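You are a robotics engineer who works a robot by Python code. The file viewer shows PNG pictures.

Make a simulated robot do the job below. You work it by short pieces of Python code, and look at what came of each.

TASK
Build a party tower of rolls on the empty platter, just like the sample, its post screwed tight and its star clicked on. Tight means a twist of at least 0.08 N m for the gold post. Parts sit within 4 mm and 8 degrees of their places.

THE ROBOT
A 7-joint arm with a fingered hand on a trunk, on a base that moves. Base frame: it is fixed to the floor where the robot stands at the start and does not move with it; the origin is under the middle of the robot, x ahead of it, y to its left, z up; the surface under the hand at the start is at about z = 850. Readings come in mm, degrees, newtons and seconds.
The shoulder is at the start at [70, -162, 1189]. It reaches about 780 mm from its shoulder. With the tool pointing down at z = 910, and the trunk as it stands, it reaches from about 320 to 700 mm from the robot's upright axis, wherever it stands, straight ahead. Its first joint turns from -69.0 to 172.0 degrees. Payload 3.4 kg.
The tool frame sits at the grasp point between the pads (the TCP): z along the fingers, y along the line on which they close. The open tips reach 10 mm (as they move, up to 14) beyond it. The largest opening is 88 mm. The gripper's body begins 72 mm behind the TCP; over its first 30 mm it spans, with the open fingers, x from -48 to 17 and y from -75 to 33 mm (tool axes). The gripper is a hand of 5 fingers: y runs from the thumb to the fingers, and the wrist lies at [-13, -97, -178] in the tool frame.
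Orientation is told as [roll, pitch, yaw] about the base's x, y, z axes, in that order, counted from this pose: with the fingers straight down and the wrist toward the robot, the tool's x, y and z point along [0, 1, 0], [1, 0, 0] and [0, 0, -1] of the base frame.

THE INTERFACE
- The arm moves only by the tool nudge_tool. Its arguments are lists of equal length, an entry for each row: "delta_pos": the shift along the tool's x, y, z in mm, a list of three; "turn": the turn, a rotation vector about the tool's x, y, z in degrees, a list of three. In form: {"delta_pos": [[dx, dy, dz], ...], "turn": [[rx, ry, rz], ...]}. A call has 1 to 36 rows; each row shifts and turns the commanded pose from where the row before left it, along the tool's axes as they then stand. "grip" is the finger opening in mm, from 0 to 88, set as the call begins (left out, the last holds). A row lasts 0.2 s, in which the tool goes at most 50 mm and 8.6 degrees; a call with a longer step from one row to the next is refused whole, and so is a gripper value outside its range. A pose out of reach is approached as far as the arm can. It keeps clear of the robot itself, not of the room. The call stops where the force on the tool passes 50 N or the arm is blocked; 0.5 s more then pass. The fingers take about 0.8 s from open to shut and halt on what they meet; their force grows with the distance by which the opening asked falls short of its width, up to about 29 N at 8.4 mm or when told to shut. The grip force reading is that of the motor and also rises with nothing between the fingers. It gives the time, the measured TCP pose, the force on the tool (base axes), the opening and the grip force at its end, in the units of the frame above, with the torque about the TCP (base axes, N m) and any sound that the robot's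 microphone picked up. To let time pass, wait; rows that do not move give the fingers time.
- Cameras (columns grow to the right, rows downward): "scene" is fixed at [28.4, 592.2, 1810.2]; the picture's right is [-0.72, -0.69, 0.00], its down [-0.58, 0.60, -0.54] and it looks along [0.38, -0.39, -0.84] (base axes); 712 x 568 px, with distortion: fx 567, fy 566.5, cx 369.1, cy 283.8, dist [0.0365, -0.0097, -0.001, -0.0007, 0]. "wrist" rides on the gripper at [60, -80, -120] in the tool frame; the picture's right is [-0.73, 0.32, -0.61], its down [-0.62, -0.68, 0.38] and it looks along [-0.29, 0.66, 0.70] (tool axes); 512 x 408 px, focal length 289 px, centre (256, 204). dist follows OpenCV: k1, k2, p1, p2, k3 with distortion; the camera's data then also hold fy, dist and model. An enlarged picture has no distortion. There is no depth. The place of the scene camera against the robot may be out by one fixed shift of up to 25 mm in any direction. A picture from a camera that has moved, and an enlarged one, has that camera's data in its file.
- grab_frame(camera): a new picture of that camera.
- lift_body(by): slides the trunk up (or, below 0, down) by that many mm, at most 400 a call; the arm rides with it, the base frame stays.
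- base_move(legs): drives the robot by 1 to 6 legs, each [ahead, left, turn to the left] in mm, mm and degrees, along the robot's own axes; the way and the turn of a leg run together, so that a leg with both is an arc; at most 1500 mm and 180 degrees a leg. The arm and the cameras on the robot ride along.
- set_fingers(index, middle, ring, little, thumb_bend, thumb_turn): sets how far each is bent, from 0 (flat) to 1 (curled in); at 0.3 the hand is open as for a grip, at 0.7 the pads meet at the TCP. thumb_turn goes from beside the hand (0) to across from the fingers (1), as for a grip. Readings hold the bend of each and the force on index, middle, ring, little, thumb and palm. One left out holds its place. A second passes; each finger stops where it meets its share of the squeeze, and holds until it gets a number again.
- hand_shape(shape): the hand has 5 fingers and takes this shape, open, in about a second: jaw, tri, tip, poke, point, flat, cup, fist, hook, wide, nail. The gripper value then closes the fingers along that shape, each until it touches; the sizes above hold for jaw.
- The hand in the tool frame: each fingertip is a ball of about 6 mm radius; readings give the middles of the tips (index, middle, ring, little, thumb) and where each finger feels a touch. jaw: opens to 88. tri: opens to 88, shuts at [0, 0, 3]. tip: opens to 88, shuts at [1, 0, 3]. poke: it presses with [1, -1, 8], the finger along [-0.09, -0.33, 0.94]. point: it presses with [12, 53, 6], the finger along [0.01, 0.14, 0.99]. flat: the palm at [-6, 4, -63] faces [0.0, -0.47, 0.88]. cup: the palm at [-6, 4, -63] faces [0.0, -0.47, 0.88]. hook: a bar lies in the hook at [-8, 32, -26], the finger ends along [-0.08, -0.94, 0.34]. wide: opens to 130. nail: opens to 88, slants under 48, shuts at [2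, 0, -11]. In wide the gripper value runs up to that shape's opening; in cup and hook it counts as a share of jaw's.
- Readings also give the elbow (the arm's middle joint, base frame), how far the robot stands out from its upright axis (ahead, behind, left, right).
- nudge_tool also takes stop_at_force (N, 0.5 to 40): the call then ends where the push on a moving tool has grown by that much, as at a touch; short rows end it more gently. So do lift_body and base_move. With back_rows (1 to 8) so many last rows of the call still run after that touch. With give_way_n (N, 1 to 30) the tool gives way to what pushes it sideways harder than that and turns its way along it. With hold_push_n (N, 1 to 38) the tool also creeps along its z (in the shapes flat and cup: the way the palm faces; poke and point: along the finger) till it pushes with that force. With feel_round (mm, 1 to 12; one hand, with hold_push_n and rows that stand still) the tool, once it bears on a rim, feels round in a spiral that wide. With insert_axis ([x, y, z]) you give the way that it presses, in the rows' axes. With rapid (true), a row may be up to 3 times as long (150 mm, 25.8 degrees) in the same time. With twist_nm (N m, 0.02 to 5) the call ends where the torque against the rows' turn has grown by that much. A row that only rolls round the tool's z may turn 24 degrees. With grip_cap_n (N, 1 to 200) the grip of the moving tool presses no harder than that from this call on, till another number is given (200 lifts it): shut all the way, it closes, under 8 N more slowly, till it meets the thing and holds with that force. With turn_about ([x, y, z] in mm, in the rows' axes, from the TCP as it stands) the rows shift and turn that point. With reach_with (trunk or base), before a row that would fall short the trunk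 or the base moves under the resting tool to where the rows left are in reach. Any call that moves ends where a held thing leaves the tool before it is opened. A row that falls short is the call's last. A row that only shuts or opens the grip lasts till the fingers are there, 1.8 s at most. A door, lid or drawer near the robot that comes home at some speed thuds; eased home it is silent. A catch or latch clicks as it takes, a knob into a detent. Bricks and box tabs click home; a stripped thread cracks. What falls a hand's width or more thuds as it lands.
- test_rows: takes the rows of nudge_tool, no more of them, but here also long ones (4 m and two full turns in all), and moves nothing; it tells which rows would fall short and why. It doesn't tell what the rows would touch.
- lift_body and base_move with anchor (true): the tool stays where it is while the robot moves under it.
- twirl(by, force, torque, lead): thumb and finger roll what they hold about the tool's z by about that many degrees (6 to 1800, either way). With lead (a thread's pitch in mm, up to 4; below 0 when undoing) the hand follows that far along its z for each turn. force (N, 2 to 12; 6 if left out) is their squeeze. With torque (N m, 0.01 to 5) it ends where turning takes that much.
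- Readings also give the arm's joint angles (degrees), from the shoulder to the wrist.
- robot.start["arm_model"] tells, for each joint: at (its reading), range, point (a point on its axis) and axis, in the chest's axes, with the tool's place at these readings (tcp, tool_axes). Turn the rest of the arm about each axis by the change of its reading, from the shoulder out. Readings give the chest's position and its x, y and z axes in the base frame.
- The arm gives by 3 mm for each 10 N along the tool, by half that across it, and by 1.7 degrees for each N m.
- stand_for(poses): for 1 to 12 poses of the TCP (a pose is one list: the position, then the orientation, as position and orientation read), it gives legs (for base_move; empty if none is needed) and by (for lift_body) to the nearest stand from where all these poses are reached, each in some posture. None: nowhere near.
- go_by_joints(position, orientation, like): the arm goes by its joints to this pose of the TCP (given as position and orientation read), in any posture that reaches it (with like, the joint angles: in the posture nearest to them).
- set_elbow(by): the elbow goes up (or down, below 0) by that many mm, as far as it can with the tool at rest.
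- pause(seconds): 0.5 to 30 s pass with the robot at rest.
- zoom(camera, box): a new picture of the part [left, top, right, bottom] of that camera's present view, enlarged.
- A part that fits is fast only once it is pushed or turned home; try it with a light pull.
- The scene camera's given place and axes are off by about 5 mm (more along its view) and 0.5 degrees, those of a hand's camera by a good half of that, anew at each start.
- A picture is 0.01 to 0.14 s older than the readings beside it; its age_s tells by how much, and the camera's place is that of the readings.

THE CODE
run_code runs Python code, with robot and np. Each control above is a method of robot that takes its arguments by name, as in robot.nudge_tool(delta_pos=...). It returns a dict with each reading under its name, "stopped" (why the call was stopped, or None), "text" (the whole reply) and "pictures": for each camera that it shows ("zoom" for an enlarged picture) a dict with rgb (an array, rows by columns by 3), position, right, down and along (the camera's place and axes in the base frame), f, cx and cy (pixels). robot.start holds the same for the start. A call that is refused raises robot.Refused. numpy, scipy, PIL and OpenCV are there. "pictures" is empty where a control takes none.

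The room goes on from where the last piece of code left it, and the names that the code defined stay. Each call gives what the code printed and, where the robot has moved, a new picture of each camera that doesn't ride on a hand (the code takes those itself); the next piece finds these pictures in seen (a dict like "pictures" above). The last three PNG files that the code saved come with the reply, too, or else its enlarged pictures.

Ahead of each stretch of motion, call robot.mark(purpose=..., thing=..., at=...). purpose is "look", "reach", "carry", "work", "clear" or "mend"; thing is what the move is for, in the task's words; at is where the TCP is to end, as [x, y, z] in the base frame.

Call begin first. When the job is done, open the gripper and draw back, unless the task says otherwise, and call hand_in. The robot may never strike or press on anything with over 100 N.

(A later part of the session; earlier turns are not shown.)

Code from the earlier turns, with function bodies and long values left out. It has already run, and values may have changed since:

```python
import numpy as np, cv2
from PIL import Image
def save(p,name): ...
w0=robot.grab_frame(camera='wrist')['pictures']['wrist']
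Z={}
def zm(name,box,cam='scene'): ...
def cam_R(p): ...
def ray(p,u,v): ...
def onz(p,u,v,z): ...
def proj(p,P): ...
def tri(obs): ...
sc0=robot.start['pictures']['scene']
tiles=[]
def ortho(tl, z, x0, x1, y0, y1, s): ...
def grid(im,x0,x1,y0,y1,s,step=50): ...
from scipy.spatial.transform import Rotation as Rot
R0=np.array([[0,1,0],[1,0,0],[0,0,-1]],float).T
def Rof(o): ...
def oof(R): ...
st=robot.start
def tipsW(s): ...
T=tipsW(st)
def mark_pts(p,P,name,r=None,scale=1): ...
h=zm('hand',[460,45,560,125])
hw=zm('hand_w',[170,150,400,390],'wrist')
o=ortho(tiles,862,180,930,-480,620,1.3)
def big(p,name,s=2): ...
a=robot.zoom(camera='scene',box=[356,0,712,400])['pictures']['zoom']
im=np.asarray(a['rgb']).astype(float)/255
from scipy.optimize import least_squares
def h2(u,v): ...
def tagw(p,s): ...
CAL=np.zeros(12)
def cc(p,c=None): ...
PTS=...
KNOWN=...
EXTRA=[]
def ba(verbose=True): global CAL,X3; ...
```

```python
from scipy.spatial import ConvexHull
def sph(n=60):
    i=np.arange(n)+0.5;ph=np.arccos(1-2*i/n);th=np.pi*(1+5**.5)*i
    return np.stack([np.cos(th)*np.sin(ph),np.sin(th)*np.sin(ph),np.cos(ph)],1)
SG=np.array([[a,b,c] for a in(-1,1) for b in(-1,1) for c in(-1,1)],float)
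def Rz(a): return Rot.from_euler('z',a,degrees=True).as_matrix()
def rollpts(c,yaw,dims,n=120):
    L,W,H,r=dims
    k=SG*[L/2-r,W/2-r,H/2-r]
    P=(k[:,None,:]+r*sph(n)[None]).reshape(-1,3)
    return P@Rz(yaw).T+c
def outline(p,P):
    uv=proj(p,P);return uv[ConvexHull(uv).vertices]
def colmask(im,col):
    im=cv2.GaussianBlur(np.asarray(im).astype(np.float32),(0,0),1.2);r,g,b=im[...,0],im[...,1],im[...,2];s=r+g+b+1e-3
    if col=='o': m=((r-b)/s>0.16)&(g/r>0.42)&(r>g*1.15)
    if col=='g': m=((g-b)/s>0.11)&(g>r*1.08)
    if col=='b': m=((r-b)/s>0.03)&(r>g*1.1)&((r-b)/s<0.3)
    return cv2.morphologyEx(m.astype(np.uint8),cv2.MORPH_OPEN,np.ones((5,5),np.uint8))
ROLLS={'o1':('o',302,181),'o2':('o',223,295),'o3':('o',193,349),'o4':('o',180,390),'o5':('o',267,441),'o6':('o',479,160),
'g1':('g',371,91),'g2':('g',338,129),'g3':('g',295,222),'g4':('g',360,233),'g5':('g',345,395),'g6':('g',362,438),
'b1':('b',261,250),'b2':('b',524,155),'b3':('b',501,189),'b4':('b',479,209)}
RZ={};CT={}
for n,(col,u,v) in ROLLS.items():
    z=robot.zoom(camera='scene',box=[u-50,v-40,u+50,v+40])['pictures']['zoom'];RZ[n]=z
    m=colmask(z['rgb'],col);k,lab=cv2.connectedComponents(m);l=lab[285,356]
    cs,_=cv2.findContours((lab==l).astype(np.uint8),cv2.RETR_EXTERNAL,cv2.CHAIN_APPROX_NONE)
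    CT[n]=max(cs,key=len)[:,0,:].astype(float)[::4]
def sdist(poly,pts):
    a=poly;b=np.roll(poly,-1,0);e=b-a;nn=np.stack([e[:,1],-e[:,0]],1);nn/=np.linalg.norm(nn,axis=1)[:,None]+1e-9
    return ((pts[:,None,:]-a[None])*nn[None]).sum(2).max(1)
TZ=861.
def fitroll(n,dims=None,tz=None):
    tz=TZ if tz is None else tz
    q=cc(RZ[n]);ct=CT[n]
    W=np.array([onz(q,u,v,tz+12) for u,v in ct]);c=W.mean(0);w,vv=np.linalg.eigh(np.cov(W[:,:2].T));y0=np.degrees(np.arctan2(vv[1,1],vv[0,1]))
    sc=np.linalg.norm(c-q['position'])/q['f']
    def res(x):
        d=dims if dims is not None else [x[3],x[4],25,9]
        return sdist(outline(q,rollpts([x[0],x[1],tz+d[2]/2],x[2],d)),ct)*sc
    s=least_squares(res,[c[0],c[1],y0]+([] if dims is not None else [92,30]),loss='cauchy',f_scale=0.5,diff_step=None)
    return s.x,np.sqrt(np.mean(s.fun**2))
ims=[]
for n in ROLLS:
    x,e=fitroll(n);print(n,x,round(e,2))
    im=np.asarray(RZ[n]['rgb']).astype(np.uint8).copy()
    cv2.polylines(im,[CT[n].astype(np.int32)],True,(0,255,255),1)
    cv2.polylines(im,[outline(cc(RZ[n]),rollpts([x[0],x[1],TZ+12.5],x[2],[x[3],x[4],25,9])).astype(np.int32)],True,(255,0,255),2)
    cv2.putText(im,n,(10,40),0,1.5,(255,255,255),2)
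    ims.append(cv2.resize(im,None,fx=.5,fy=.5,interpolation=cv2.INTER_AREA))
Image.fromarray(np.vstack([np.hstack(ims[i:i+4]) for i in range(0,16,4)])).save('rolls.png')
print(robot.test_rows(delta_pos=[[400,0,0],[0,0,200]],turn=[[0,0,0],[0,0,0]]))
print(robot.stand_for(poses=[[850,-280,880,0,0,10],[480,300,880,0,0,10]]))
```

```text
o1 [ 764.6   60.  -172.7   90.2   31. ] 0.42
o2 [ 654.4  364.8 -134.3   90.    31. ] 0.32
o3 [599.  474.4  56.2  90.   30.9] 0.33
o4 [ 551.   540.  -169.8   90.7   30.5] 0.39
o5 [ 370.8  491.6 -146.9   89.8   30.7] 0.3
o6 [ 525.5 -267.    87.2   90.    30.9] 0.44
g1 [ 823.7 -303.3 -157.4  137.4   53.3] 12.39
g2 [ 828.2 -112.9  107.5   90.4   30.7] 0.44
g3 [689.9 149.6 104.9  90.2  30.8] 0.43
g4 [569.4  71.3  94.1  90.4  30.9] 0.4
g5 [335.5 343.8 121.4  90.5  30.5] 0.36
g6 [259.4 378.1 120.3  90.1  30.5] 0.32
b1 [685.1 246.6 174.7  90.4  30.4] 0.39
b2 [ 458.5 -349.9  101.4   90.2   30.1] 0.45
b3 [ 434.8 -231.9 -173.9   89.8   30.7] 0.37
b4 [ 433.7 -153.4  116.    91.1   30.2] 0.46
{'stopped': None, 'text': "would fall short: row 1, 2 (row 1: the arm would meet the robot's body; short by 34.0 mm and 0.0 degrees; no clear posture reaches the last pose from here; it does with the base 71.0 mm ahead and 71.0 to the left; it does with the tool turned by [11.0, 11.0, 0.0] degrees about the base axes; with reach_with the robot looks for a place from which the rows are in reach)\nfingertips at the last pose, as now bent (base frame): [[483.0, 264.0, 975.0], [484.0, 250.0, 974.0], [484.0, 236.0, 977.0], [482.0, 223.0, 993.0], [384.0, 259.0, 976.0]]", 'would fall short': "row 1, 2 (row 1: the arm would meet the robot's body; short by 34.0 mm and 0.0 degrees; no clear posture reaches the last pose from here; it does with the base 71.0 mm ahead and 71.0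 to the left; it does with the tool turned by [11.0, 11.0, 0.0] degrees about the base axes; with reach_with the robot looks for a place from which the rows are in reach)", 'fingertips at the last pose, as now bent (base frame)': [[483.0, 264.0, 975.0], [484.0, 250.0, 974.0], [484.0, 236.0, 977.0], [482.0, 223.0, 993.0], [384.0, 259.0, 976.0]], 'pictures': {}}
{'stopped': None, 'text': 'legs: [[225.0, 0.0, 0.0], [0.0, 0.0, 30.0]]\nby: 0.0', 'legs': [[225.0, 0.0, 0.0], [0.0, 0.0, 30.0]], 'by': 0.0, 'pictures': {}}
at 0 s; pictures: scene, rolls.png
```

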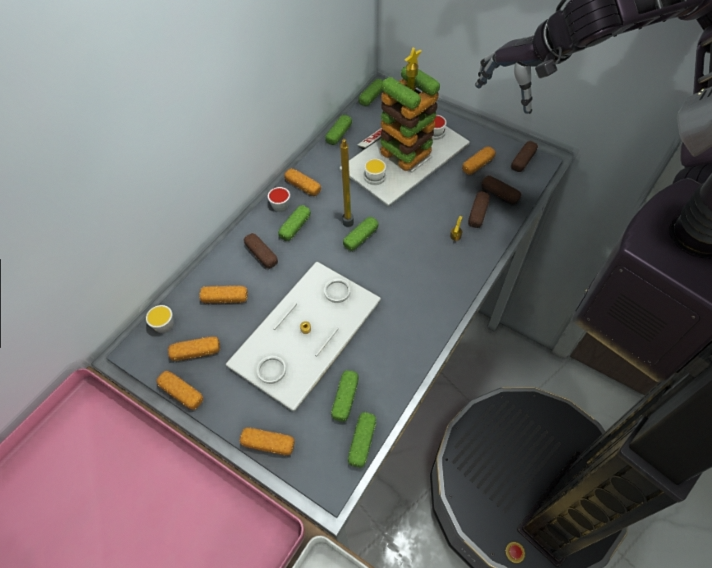

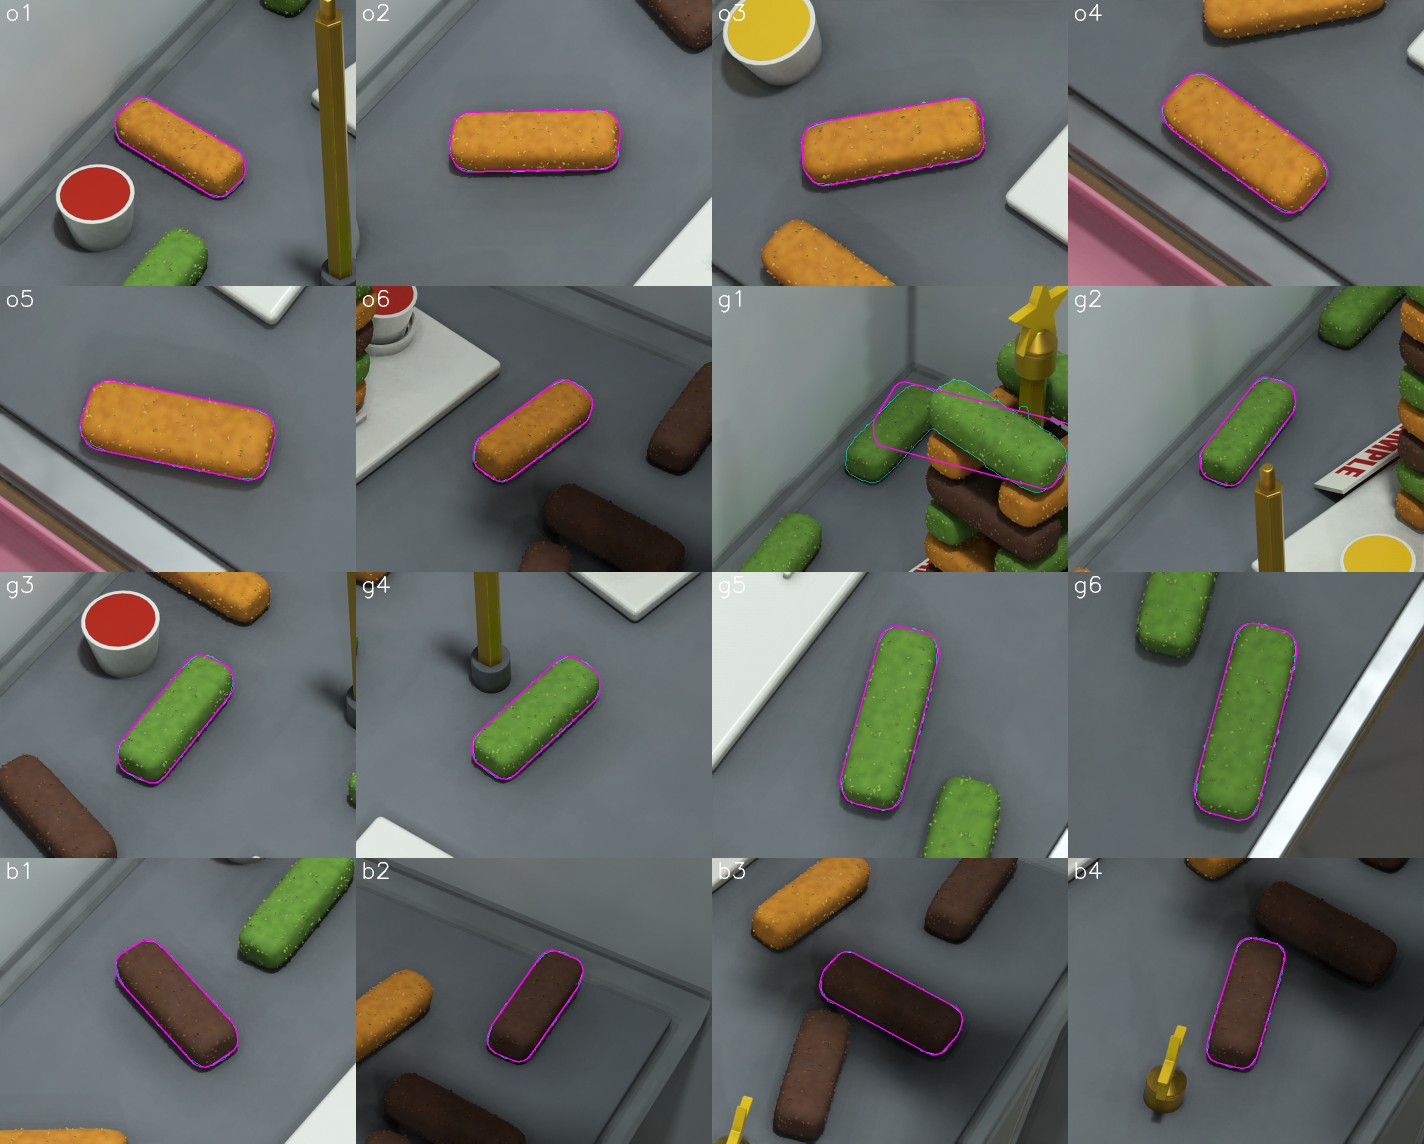

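```python
CT['g1']=CT['g1'][(CT['g1'][:,0]<420)|((CT['g1'][:,0]<450)&(CT['g1'][:,1]<215))]
# common size
def fitall():
    X0=[fitroll(n,[90,30.5,25,9])[0] for n in ROLLS if n!='g1'];ns=[n for n in ROLLS if n!='g1']
    qs=[cc(RZ[n]) for n in ns]
    def res(x):
        d=x[:4];r=[]
        for i,n in enumerate(ns):
            y=x[4+3*i:7+3*i];sc=np.linalg.norm(np.array([y[0],y[1],TZ])-qs[i]['position'])/qs[i]['f']
            r.append(sdist(outline(qs[i],rollpts([y[0],y[1],TZ+d[2]/2],y[2],d,80)),CT[n][::3])*sc)
        return np.concatenate(r)
    s=least_squares(res,np.r_[[90,30.5,25,9],np.ravel(X0)],loss='cauchy',f_scale=0.5,max_nfev=15)
    return s.x[:4]
DIM=fitall();print(DIM)
print('g1',fitroll('g1',DIM))
a=cc(Z['right']);k=1.6
def rp(u,v,z): return onz(a,(u+.5)/k-.5,(v+.5)/k-.5,z)
print('wall corner',rp(322,163,TZ),'table NR',rp(768,350,TZ),'near edge',rp(415,910,TZ),'inner NR',rp(745,365,TZ))
print('floor wall',rp(555,713,0),rp(722,800,0),rp(755,818,0),'leg',rp(588,752,0))
s0=cc(sc0)
for nm,u,v,z in [('tableFL',90,364,TZ),('tableNL',334,535,TZ),('far',250,208,TZ),('tray',83,369,TZ+25),('tray',303,521,TZ+25)]: print(nm,onz(s0,u,v,z))
zm('e_c',[265,285,355,365]);zm('e_r',[300,255,390,325]);zm('e_l',[222,335,322,415])
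```

```text
[90.6 30.6 28.2 10.6]
g1 (array([ 864.1, -263.5,  101.3]), np.float64(0.4427981565993472))
wall corner [ 922.1 -342.   861. ] table NR [ 388.8 -445.8  861. ] near edge [243.7 254.7 861. ] inner NR [ 393.5 -411.7  861. ]
floor wall [ 488.4 -442.8    0. ] [ 208.3 -501.5    0. ] [ 154.8 -511.4    0. ] leg [ 407.  -423.6    0. ]
tableFL [715.9 623.4 861. ]
tableNL [187.8 511.7 861. ]
far [799.4 184.4 861. ]
tray [698.3 635.8 886. ]
tray [232.2 533.1 886. ]
e_c (571, 712, 3) 4044.5 776.9 -8.8
e_r (571, 712, 3) 4488.4 546.6 236.4
e_l (571, 712, 3) 4044.5 1046.6 -364.7
at 0 s; pictures: e_c.png, e_r.png, e_l.png
```

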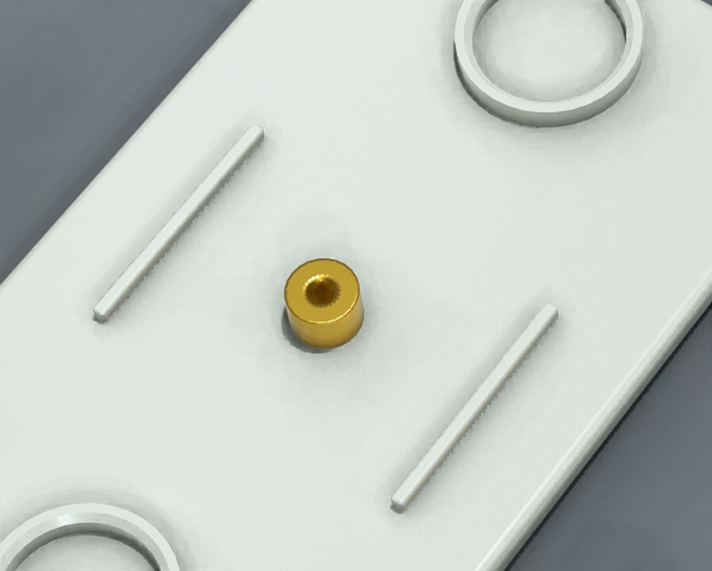

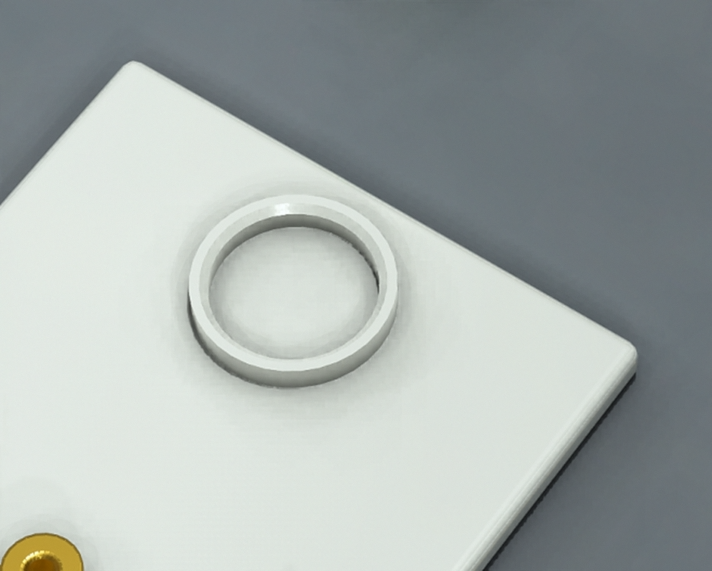

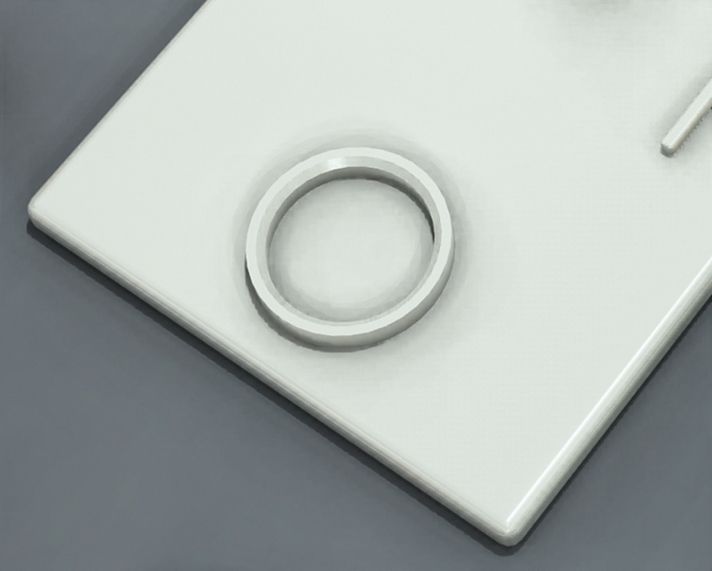

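```python
PZ=871.5
e=cc(Z['e_c'])
r=[onz(e,u,v,PZ+4.5) for u,v in [(99,313),(257,129),(398,501),(552,307)]]
print(np.array(r),'mid',np.mean(r,0),'gap',np.linalg.norm((r[0]+r[1]-r[2]-r[3])/2),'len',np.linalg.norm(r[0]-r[1]))
print('rail yaw',[np.degrees(np.arctan2(*(r[i]-r[i+1])[1::-1]))-90 for i in(0,2)])
for h in (14,16,18): print('socket',h,onz(e,322,290.5,PZ+h))
print('socket dia',np.linalg.norm(onz(e,285,291,PZ+16)-onz(e,360,291,PZ+16)),np.linalg.norm(onz(e,303,291,PZ+16)-onz(e,341,291,PZ+16)))
er,el=cc(Z['e_r']),cc(Z['e_l'])
cs=np.array([onz(er,133,60,PZ),onz(er,637,352,PZ),onz(el,511,532,PZ),onz(el,28,208,PZ)]);print(cs,cs.mean(0),[np.linalg.norm(cs[i]-cs[i-1]) for i in range(4)])
rr=onz(er,293.5,282,PZ+9);rl=onz(el,350,241,PZ+9);print(rr,rl,(rr+rl)/2,np.linalg.norm(rr-rl),np.degrees(np.arctan2(*(rl-rr)[1::-1]))-90)
print('ring od,id',np.linalg.norm(onz(er,189,284,PZ+9)-onz(er,398,280,PZ+9)),np.linalg.norm(onz(er,209,284,PZ+9)-onz(er,380,280,PZ+9)))
def sample_model(c,yaw,off,h,dims):
    out=[]
    for l in range(8):
        for s in(-1,1):
            d=Rz(yaw)@([s*off,0,0] if l%2==0 else [0,s*off,0])
            out.append((l,np.array([c[0]+d[0],c[1]+d[1],c[2]+h*(l+.5)]),yaw+(90 if l%2==0 else 0)))
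    return out
def overlay(p,model,dims,name,s=2):
    q=cc(p);im=cv2.resize(np.asarray(p['rgb']).astype(np.uint8),None,fx=s,fy=s,interpolation=cv2.INTER_CUBIC)
    order=sorted(model,key=lambda m:(m[0],-np.linalg.norm((m[1]-q['position'])[:2])))
    lay=np.zeros(im.shape[:2],np.uint8)
    for l,c,y in order:
        pl=((outline(q,rollpts(c,y,dims))+.5)*s-.5).round().astype(np.int32)
        cv2.fillPoly(lay,[pl],0);cv2.polylines(lay,[pl],True,255,1)
    im[lay>0]=(255,0,255);Image.fromarray(im).save(name)
SM=sample_model([658.2,-166,PZ],-1.05,29,26.8,DIM)
overlay(Z['s_low'],SM,[90.4,30.6,26.8,10],'ov1.png',1.6);overlay(Z['s_top'],SM,[90.4,30.6,26.8,10],'ov2.png',1.6);overlay(Z['w_plat'],SM,[90.4,30.6,26.8,10],'ov3.png')
```

```text
[[524.7 346.3 876. ]
 [537.4 279.7 876. ]
 [428.4 328.  876. ]
 [440.9 261.5 876. ]] mid [482.8 303.9 876. ] gap 98.15567619299182 len 67.77167531021065
rail yaw [np.float64(10.750725903056548), np.float64(10.655342119425413)]
socket 14 [483.3 303.5 885.5]
socket 16 [482.4 304.  887.5]
socket 18 [481.4 304.6 889.5]
socket dia 19.575969360788445 9.918499478192185
[[583.8 183.4 871.5]
 [430.3 156.  871.5]
 [381.  423.6 871.5]
 [533.6 453.  871.5]] [482.2 304.  871.5] [np.float64(274.20539800176505), np.float64(155.85585093652784), np.float64(272.16994469109864), np.float64(155.40177017345587)]
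[501.1 204.8 880.5] [463.9 403.1 880.5] [482.5 303.9 880.5] 201.76979740678613 10.615988078903413
ring od,id 51.510319577951975 42.14333960896118
at 0 s; pictures: ov1.png, ov2.png, ov3.png
```

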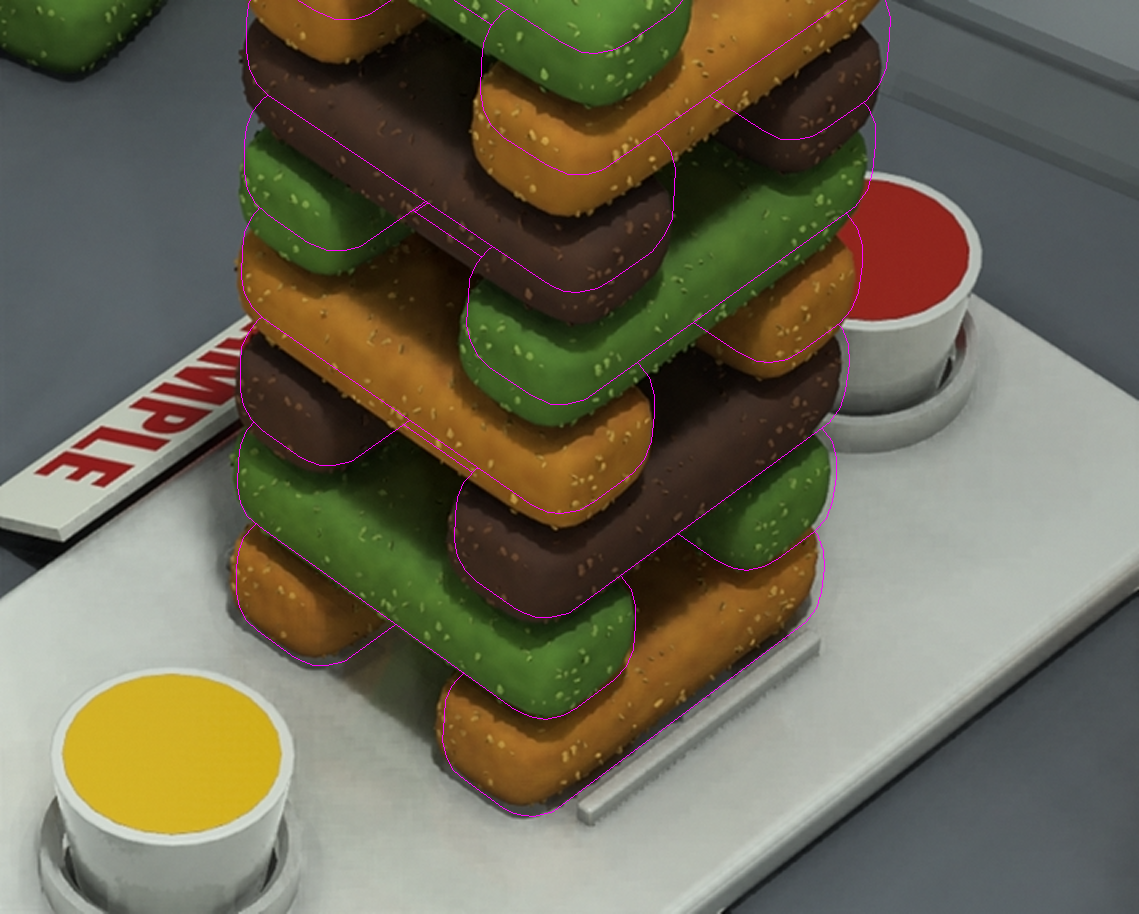

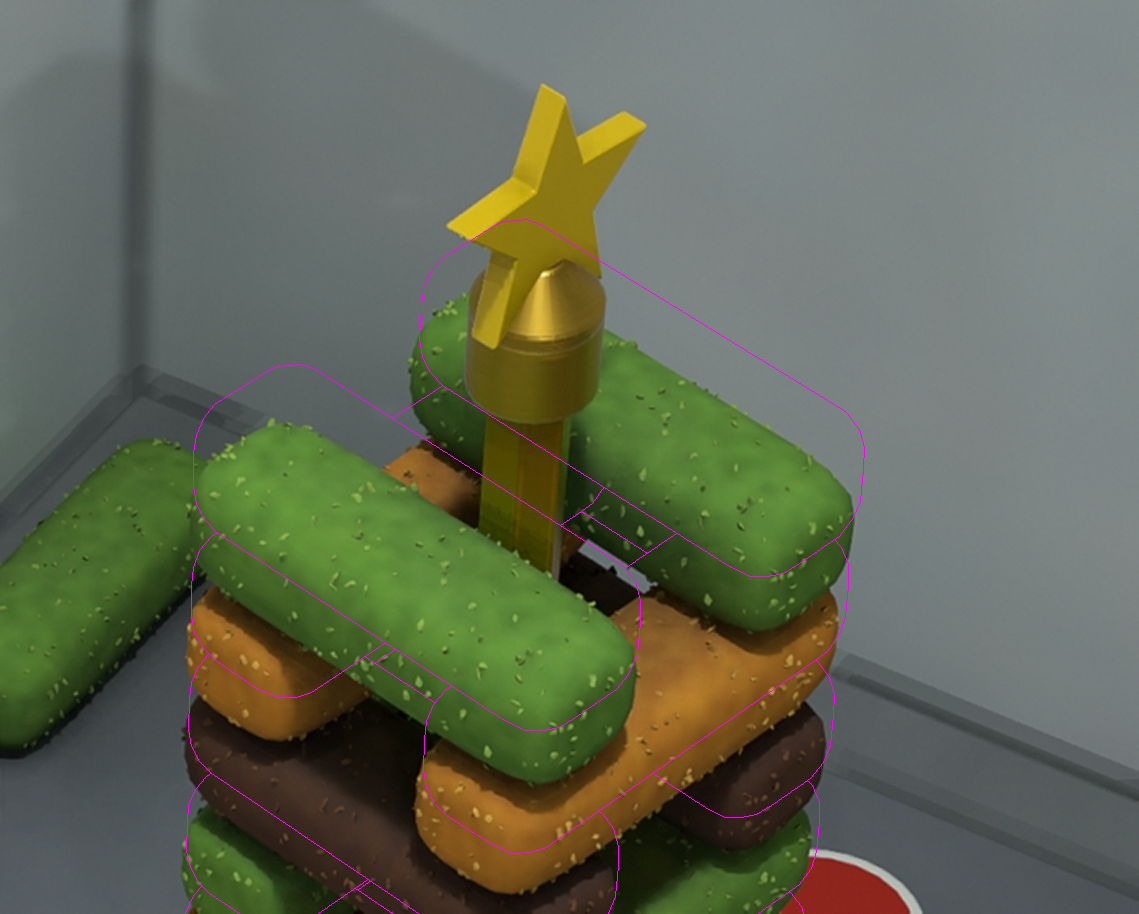

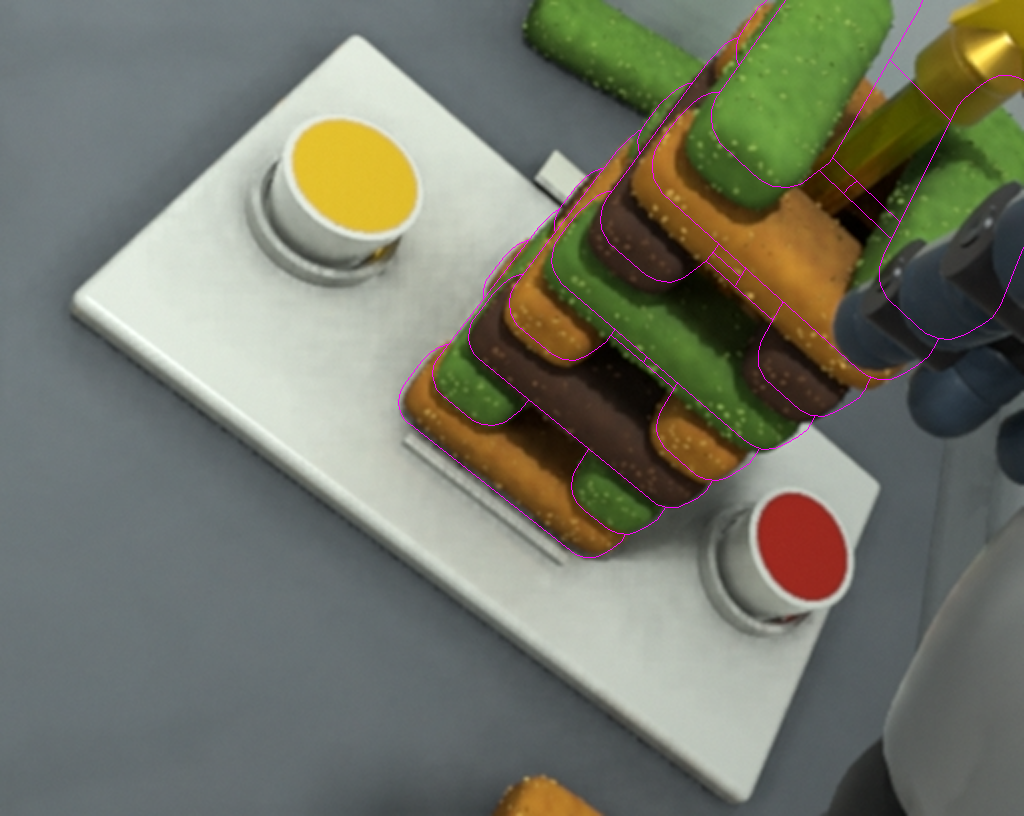

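```python
def render_labels(q,shape,model,dims,s=1):
    lab=np.zeros(shape,np.uint8)
    for l,c,y in sorted(model,key=lambda m:(m[0],-np.linalg.norm((m[1]-q['position'])[:2]))):
        pl=(outline(q,rollpts(c,y,dims,50))*16).round().astype(np.int32)
        cv2.fillPoly(lab,[pl],1+l%3,shift=4)
    return lab
def labimg(p):
    im=p['rgb'];L=np.zeros(im.shape[:2],np.uint8)
    L[colmask(im,'b')>0]=3;L[colmask(im,'o')>0]=1;L[colmask(im,'g')>0]=2
    return L
views=[(cc(Z[k]),labimg(Z[k])) for k in('s_low','s_top','w_plat')]
from scipy.optimize import minimize
def cost(x):
    m=sample_model(x[:3],x[3],x[4],x[5],None);return sum((render_labels(q,L.shape,m,[x[6],x[7],x[5]+x[9],x[8]])!=L).mean() for q,L in views)
x0=np.array([659,-165.3,873,-1,29,24.7,90,30,9,0.5])
s=minimize(cost,x0,method='Nelder-Mead',options=dict(initial_simplex=np.vstack([x0,x0+np.diag([1,1,1,1,1,.3,1,1,1,.5])]),maxfev=500))
x=s.x;print(np.round(x,2).tolist(),s.fun)
SM=sample_model(x[:3],x[3],x[4],x[5],None);d=[x[6],x[7],x[5]+x[9],x[8]]
overlay(Z['s_low'],SM,d,'ov1.png',1.6);overlay(Z['s_top'],SM,d,'ov2.png',1.6);overlay(Z['w_plat'],SM,d,'ov3.png')
```

```text
[659.1, -165.81, 873.55, -0.77, 28.52, 24.81, 89.74, 30.36, 8.82, 0.83] 0.4224741880569796
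at 0 s; pictures: ov1.png, ov2.png, ov3.png
```

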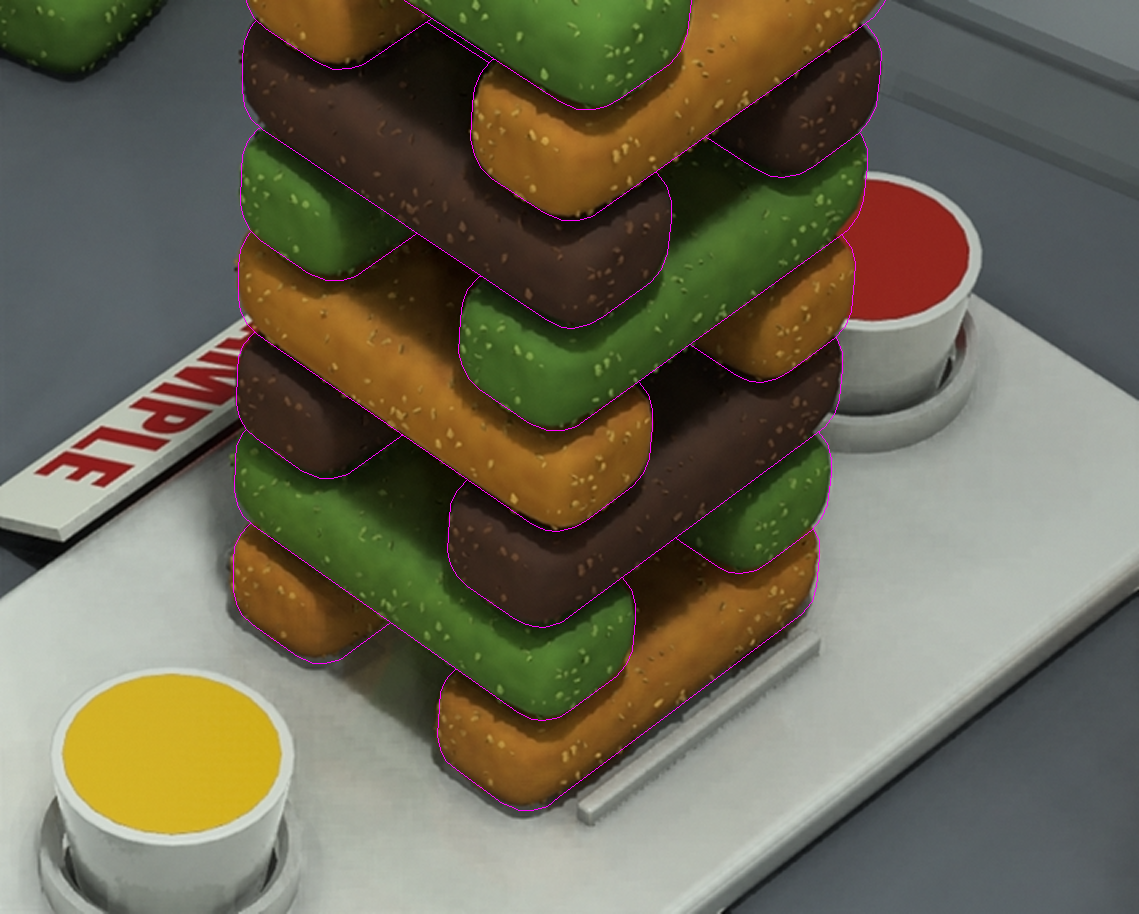

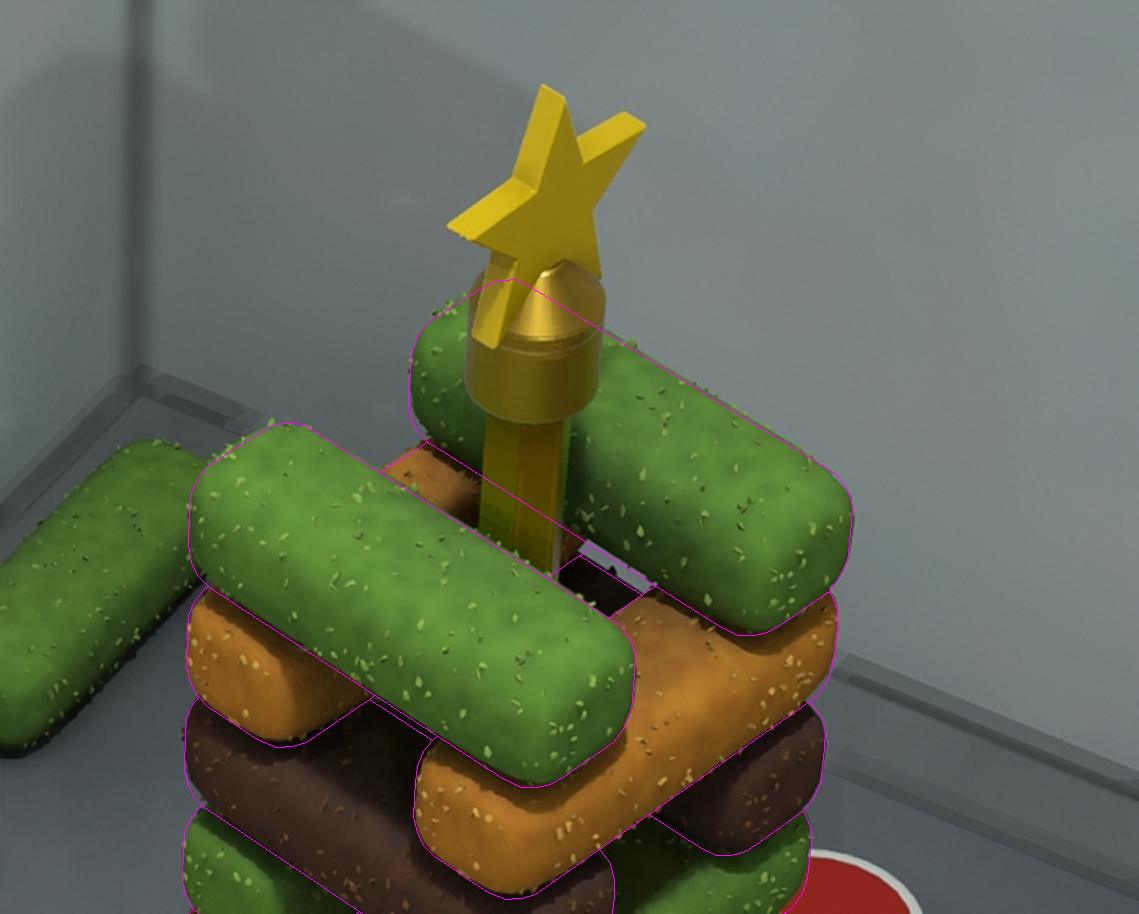

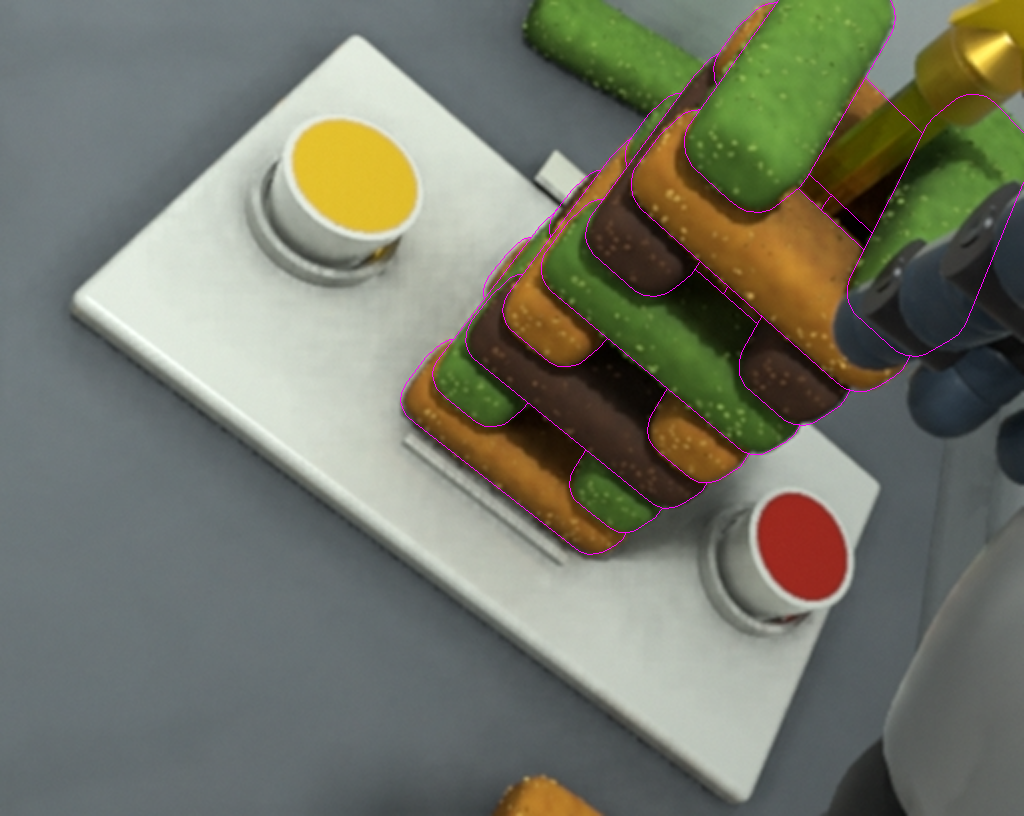

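```python
def zg(name,box,g=0.55,s=1.6,cam='scene'):
    a=robot.zoom(camera=cam,box=box)['pictures']['zoom'];Z[name]=a
    im=np.asarray(a['rgb']).astype(float)/255
    Image.fromarray(cv2.resize((im**g*255).astype(np.uint8),None,fx=s,fy=s,interpolation=cv2.INTER_CUBIC)).save(name+'.png');return a
zg('base',[300,240,711,567]);zg('corner',[315,50,435,146],0.7);zg('farleft',[70,270,200,400],0.8)
```

```text
at 0 s; pictures: base.png, corner.png, farleft.png
```

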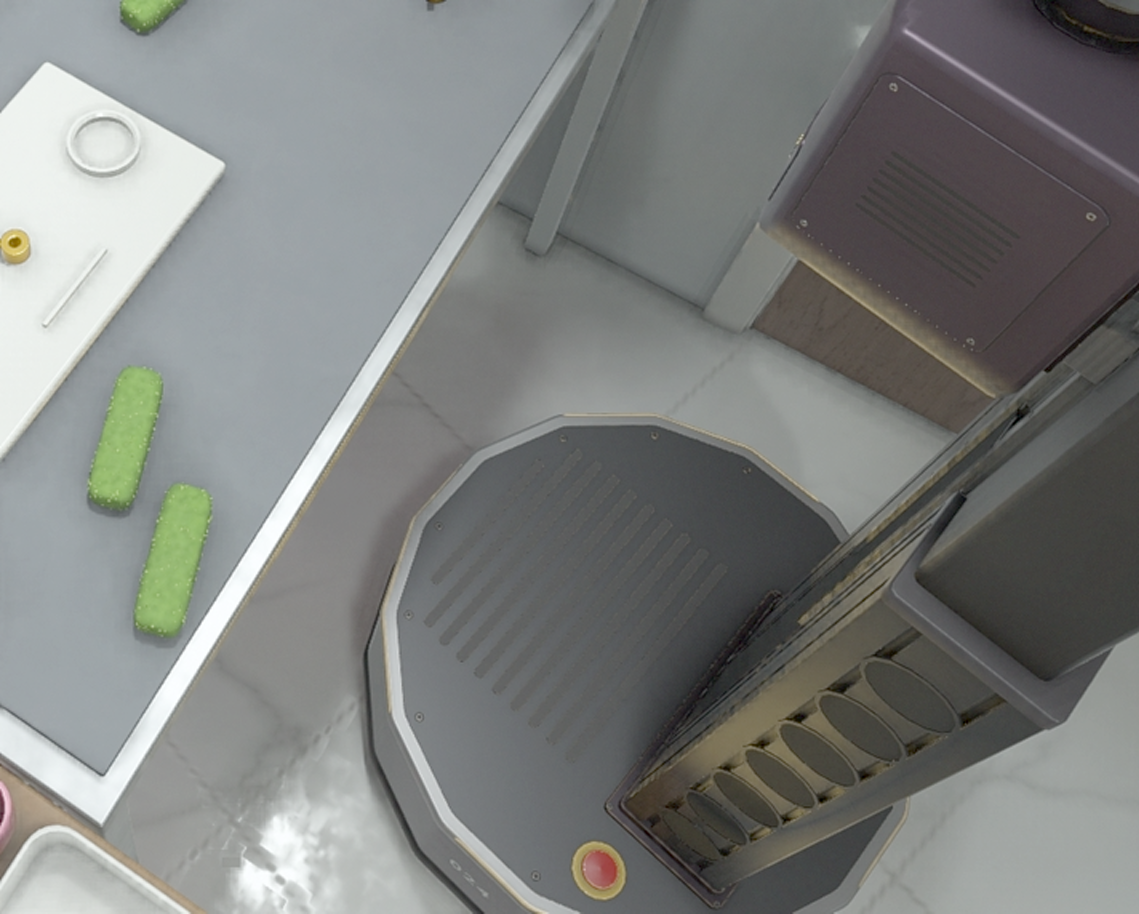

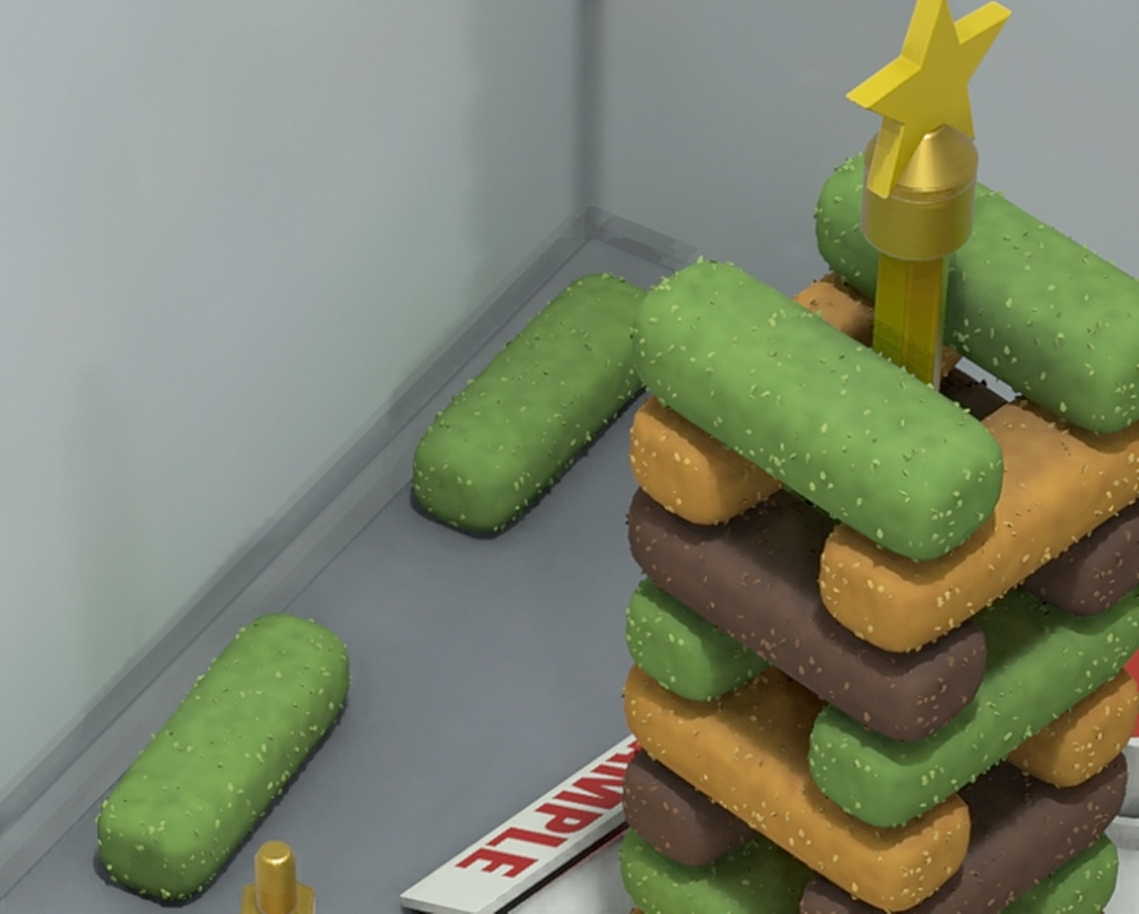

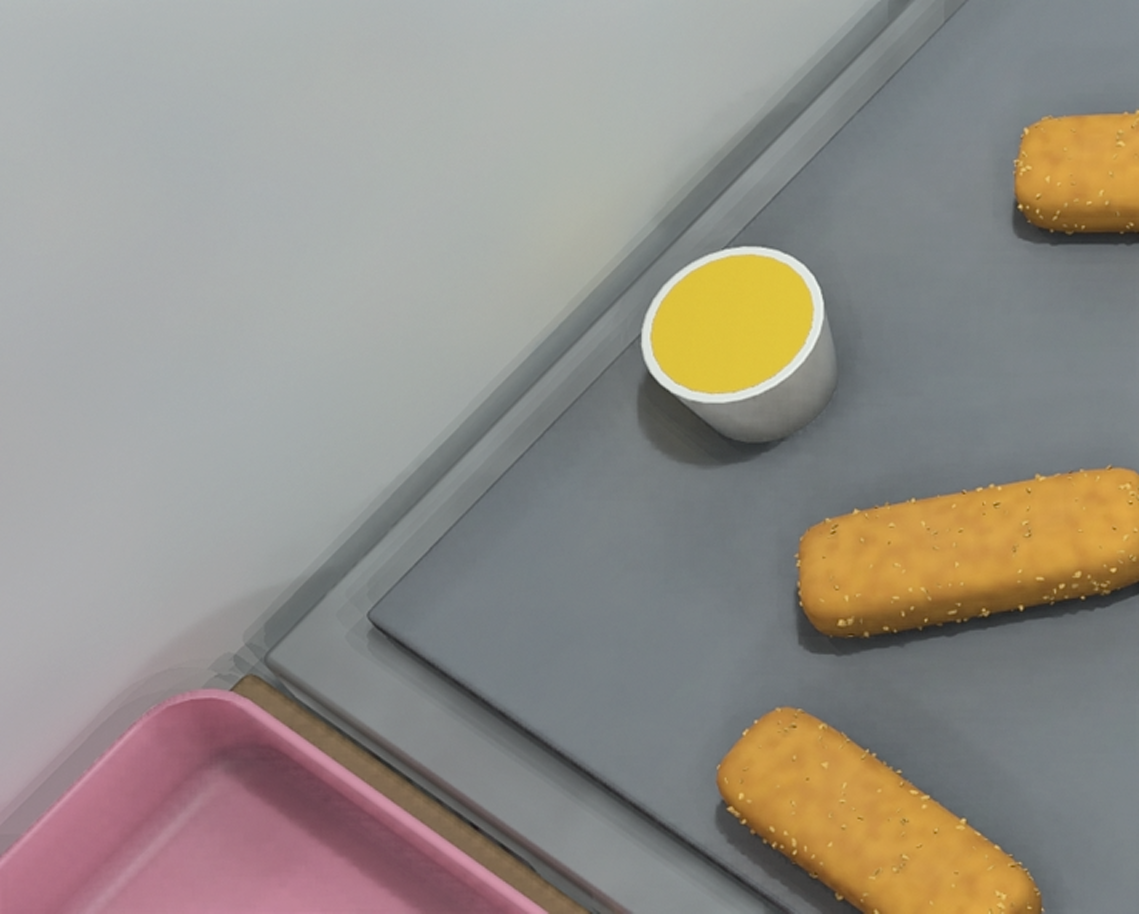

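```python
def pk(name,u,v,z,k=1.6): return onz(cc(Z[name]),(u+.5)/k-.5,(v+.5)/k-.5,z)
A=[pk('farleft',370,617,TZ),pk('farleft',968,0,TZ),pk('corner',0,898,TZ),pk('corner',598,240,TZ)]
print(np.array(A));print('far edge ang',np.degrees(np.arctan2(*(A[0]-A[3])[1::-1]))-90)
B=[pk('base',104,774,TZ),pk('base',595,0,TZ),pk('right',745,365,TZ)];print(np.array(B),np.degrees(np.arctan2(*(B[0]-B[2])[1::-1]))-90)
TH=11.9
def tb(P): return np.array(P)@Rz(TH)
def bs(U): return np.array(U)@Rz(TH).T
print('mat far',tb(A));print('mat near',tb(B))
for nm,a in [('steel FL',('farleft',266,660,857)),('steel FL wall',('farleft',248,640,857)),('steel far',('farleft',915,0,857)),('dark far',('farleft',880,0,857)),('corner',('corner',592,207,857)),('dark',('corner',0,805,857)),('steel NL',('base',103,822,857)),('steel NR',('right',768,350,857)),('floor wall',('base',500,203,0)),('floor wall',('base',705,312,0)),('doorframe',('base',706,319,0)),('doorframe',('base',740,333,0)),('leg',('base',543,254,0)),('wood',('farleft',245,675,857))]:
    print(nm,tb(pk(*a)))
for zz in (250,300,350): print(zz,'base front',pk('base',385,610,zz),pk('base',745,460,zz),'col',pk('base',625,805,zz),pk('base',778,600,zz))
for zz in (980,1030,1080): print(zz,'chest low',pk('base',765,225,zz),pk('base',1000,395,zz))
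print('cups',tb(pk('farleft',732,324,TZ+34)),np.linalg.norm(pk('farleft',643,335,TZ+34)-pk('farleft',822,313,TZ+34)))
RP={}
for n in ROLLS:
    x,e=fitroll(n,[90,30.5,25.6,9]);RP[n]=x;print(n,x,tb([x[0],x[1],0])[:2],round((x[2]-TH-90+90)%180-90,1))
am=robot.start['arm_model'];Q0=np.array(am['at']);JP=np.array(am['point']);JA=np.array(am['axis']);JA/=np.linalg.norm(JA,axis=1)[:,None];JR=np.array(am['range'])
print(np.linalg.norm(np.diff(JP,axis=0),axis=1))
```

```text
[[ 705.3  596.3  861. ]
 [ 753.8  369.7  861. ]
 [ 841.6  -47.1  861. ]
 [ 912.7 -335.7  861. ]]
far edge ang 12.547040582505986
[[ 203.6  490.5  861. ]
 [ 336.8 -149.   861. ]
 [ 393.5 -411.7  861. ]] 11.886028128069142
mat far [[ 813.1  438.1  861. ]
 [ 813.9  206.3  861. ]
 [ 813.8 -219.7  861. ]
 [ 823.9 -516.6  861. ]]
mat near [[ 300.3  438.   861. ]
 [ 298.9 -215.2  861. ]
 [ 300.1 -483.9  861. ]]
steel FL [829.6 461.  857. ]
steel FL wall [837.9 459.6 857. ]
steel far [829.6 213.1 857. ]
dark far [838.2 218.6 857. ]
corner [ 835.7 -532.3  857. ]
dark [ 836.  -250.1  857. ]
steel NL [287.1 458.7 857. ]
steel NR [ 289.  -520.9  857. ]
floor wall [ 387.7 -537.6    0. ]
floor wall [  97.6 -534.2    0. ]
doorframe [  92.7 -525.8    0. ]
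doorframe [  49.2 -530.6    0. ]
leg [ 306.5 -499.2    0. ]
wood [831. 467. 857.]
250 base front [220.4 135.7 250. ] [  56.1 -241.6  250. ] col [-53.7 116.2 250. ] [ -48.9 -142.6  250. ]
300 base front [214.7 149.9 300. ] [  55.6 -215.4  300. ] col [-50.7 131.  300. ] [ -46.  -119.5  300. ]
350 base front [209. 164. 350.] [  55.1 -189.2  350. ] col [-47.7 145.8 350. ] [-43.1 -96.5 350. ]
980 chest low [124.5   7.4 980. ] [-31.8   7.7 980. ]
1030 chest low [ 119.5   41.5 1030. ] [ -27.4   41.9 1030. ]
1080 chest low [ 114.5   75.7 1080. ] [ -23.1   76.  1080. ]
cups [772.7 330.4 895. ] 46.5925005484777
o1 [ 764.4   60.2 -172.6] [760.3 -98.7] 85.5
o2 [ 654.2  364.9 -134.3] [715.3 222.1] -56.2
o3 [598.8 474.4  56.2] [683.8 340.7] -45.7
o4 [ 550.8  540.  -169.8] [650.3 414.8] 88.3
o5 [ 370.7  491.6 -146.9] [464.1 404.6] -68.8
o6 [ 525.4 -266.8   87.2] [ 459.1 -369.4] -14.7
g1 [ 865.2 -264.7  101.8] [ 792.1 -437.4] -0.1
g2 [ 828.  -112.7  107.4] [ 786.9 -281. ] 5.5
g3 [689.7 149.8 104.9] [705.7   4.3] 3.0
g4 [569.2  71.4  94.1] [571.7 -47.5] -7.8
g5 [335.4 343.9 121.4] [399.1 267.4] 19.5
g6 [259.3 378.1 120.3] [331.7 316.5] 18.4
b1 [684.9 246.7 174.7] [721.1 100.1] 72.8
b2 [ 458.4 -349.7  101.5] [ 376.5 -436.7] -0.4
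b3 [ 434.7 -231.6 -173.8] [ 377.6 -316.3] 84.3
b4 [ 433.5 -153.   116. ] [ 392.6 -239.1] 14.1
[ 66.5  92.7 218.2  88.2 177.5  55.1]
at 0 s; pictures: none, as the robot has not moved
```

```python
TA=np.array(am['tool_axes']).T;TCP0=np.array(am['tcp'])
def rodr(a,t):
    K=np.array([[0,-a[2],a[1]],[a[2],0,-a[0]],[-a[1],a[0],0]]);return np.eye(3)+np.sin(t)*K+(1-np.cos(t))*K@K
def fk(q):
    R=np.eye(3);t=np.zeros(3);pts=[];axs=[];Ts=[]
    for i in range(7):
        pts.append(R@JP[i]+t);axs.append(R@JA[i])
        Ri=rodr(JA[i],np.radians(q[i]-Q0[i]));t=R@(JP[i]-Ri@JP[i])+t;R=R@Ri;Ts.append((R,t))
    return R@TCP0+t,R@TA,np.array(pts),np.array(axs)
def chest(s): return np.array(s['chest position'],float),np.array(s['chest axes'],float).T
cp,cR=chest(st)
p_,R_,pts,axs=fk(Q0);print(cp+cR@p_,st['position']);PW=cp+pts@cR.T;print(PW)
print('joint pts in tool',(pts-p_)@R_,'j7 axis',axs[6]@R_,np.round(axs[6]@R_,3).tolist())
a=zg('arm',[455,0,711,150],0.6,2)
q=cc(a);im=np.array(Image.open('arm.png'))
def circ(P,r,c=(255,0,255)):
    uv=(proj(q,P)[0]+.5)*2-.5;d=(P-q['position'])@q['along'];cv2.circle(im,(int(uv[0]),int(uv[1])),int(r*q['f']/d*2),c,1)
Rt=Rof(st['orientation']);Pt=np.array(st['position'])
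HS=np.array([[-13,-97,-178,50],[-13,-64,-134,42],[-13,-37,-98,34],[-2,-5,-85,22],[-26,-5,-85,22],[-2,18,-68,17],[-30,18,-68,17],[60,-80,-120,12],[66,-93,-134,22],[0,-40,-62,18],[0,-46,-35,11]],float)
for h in HS: circ(Pt+Rt@h[:3],h[3])
for f in (0.33,0.66): circ(PW[5]+(PW[3]-PW[5])*f,48,(0,255,255))
circ(PW[3],65,(0,255,255))
Image.fromarray(im).save('arm.png')
```

```text
[ 433.3 -139.7 1176.7] [434.5, -141.2, 1176.4]
[[  69.6  -94.9 1188.5]
 [  69.6 -161.4 1188.5]
 [ 110.9 -235.  1226.9]
 [ 228.1 -389.6 1326.7]
 [ 277.9 -319.5 1346.2]
 [ 336.5 -152.1 1354.7]
 [ 369.6 -152.1 1310.7]]
joint pts in tool [[  44.7 -363.7  -11.7]
 [ -21.8 -363.7  -11.7]
 [ -95.4 -322.4  -50. ]
 [-250.1 -205.2 -149.7]
 [-180.  -155.4 -169.3]
 [ -12.6  -96.8 -177.9]
 [ -12.6  -63.8 -133.9]] j7 axis [-0.   0.6  0.8] [-0.0, 0.602, 0.799]
at 0 s; pictures: arm.png
```

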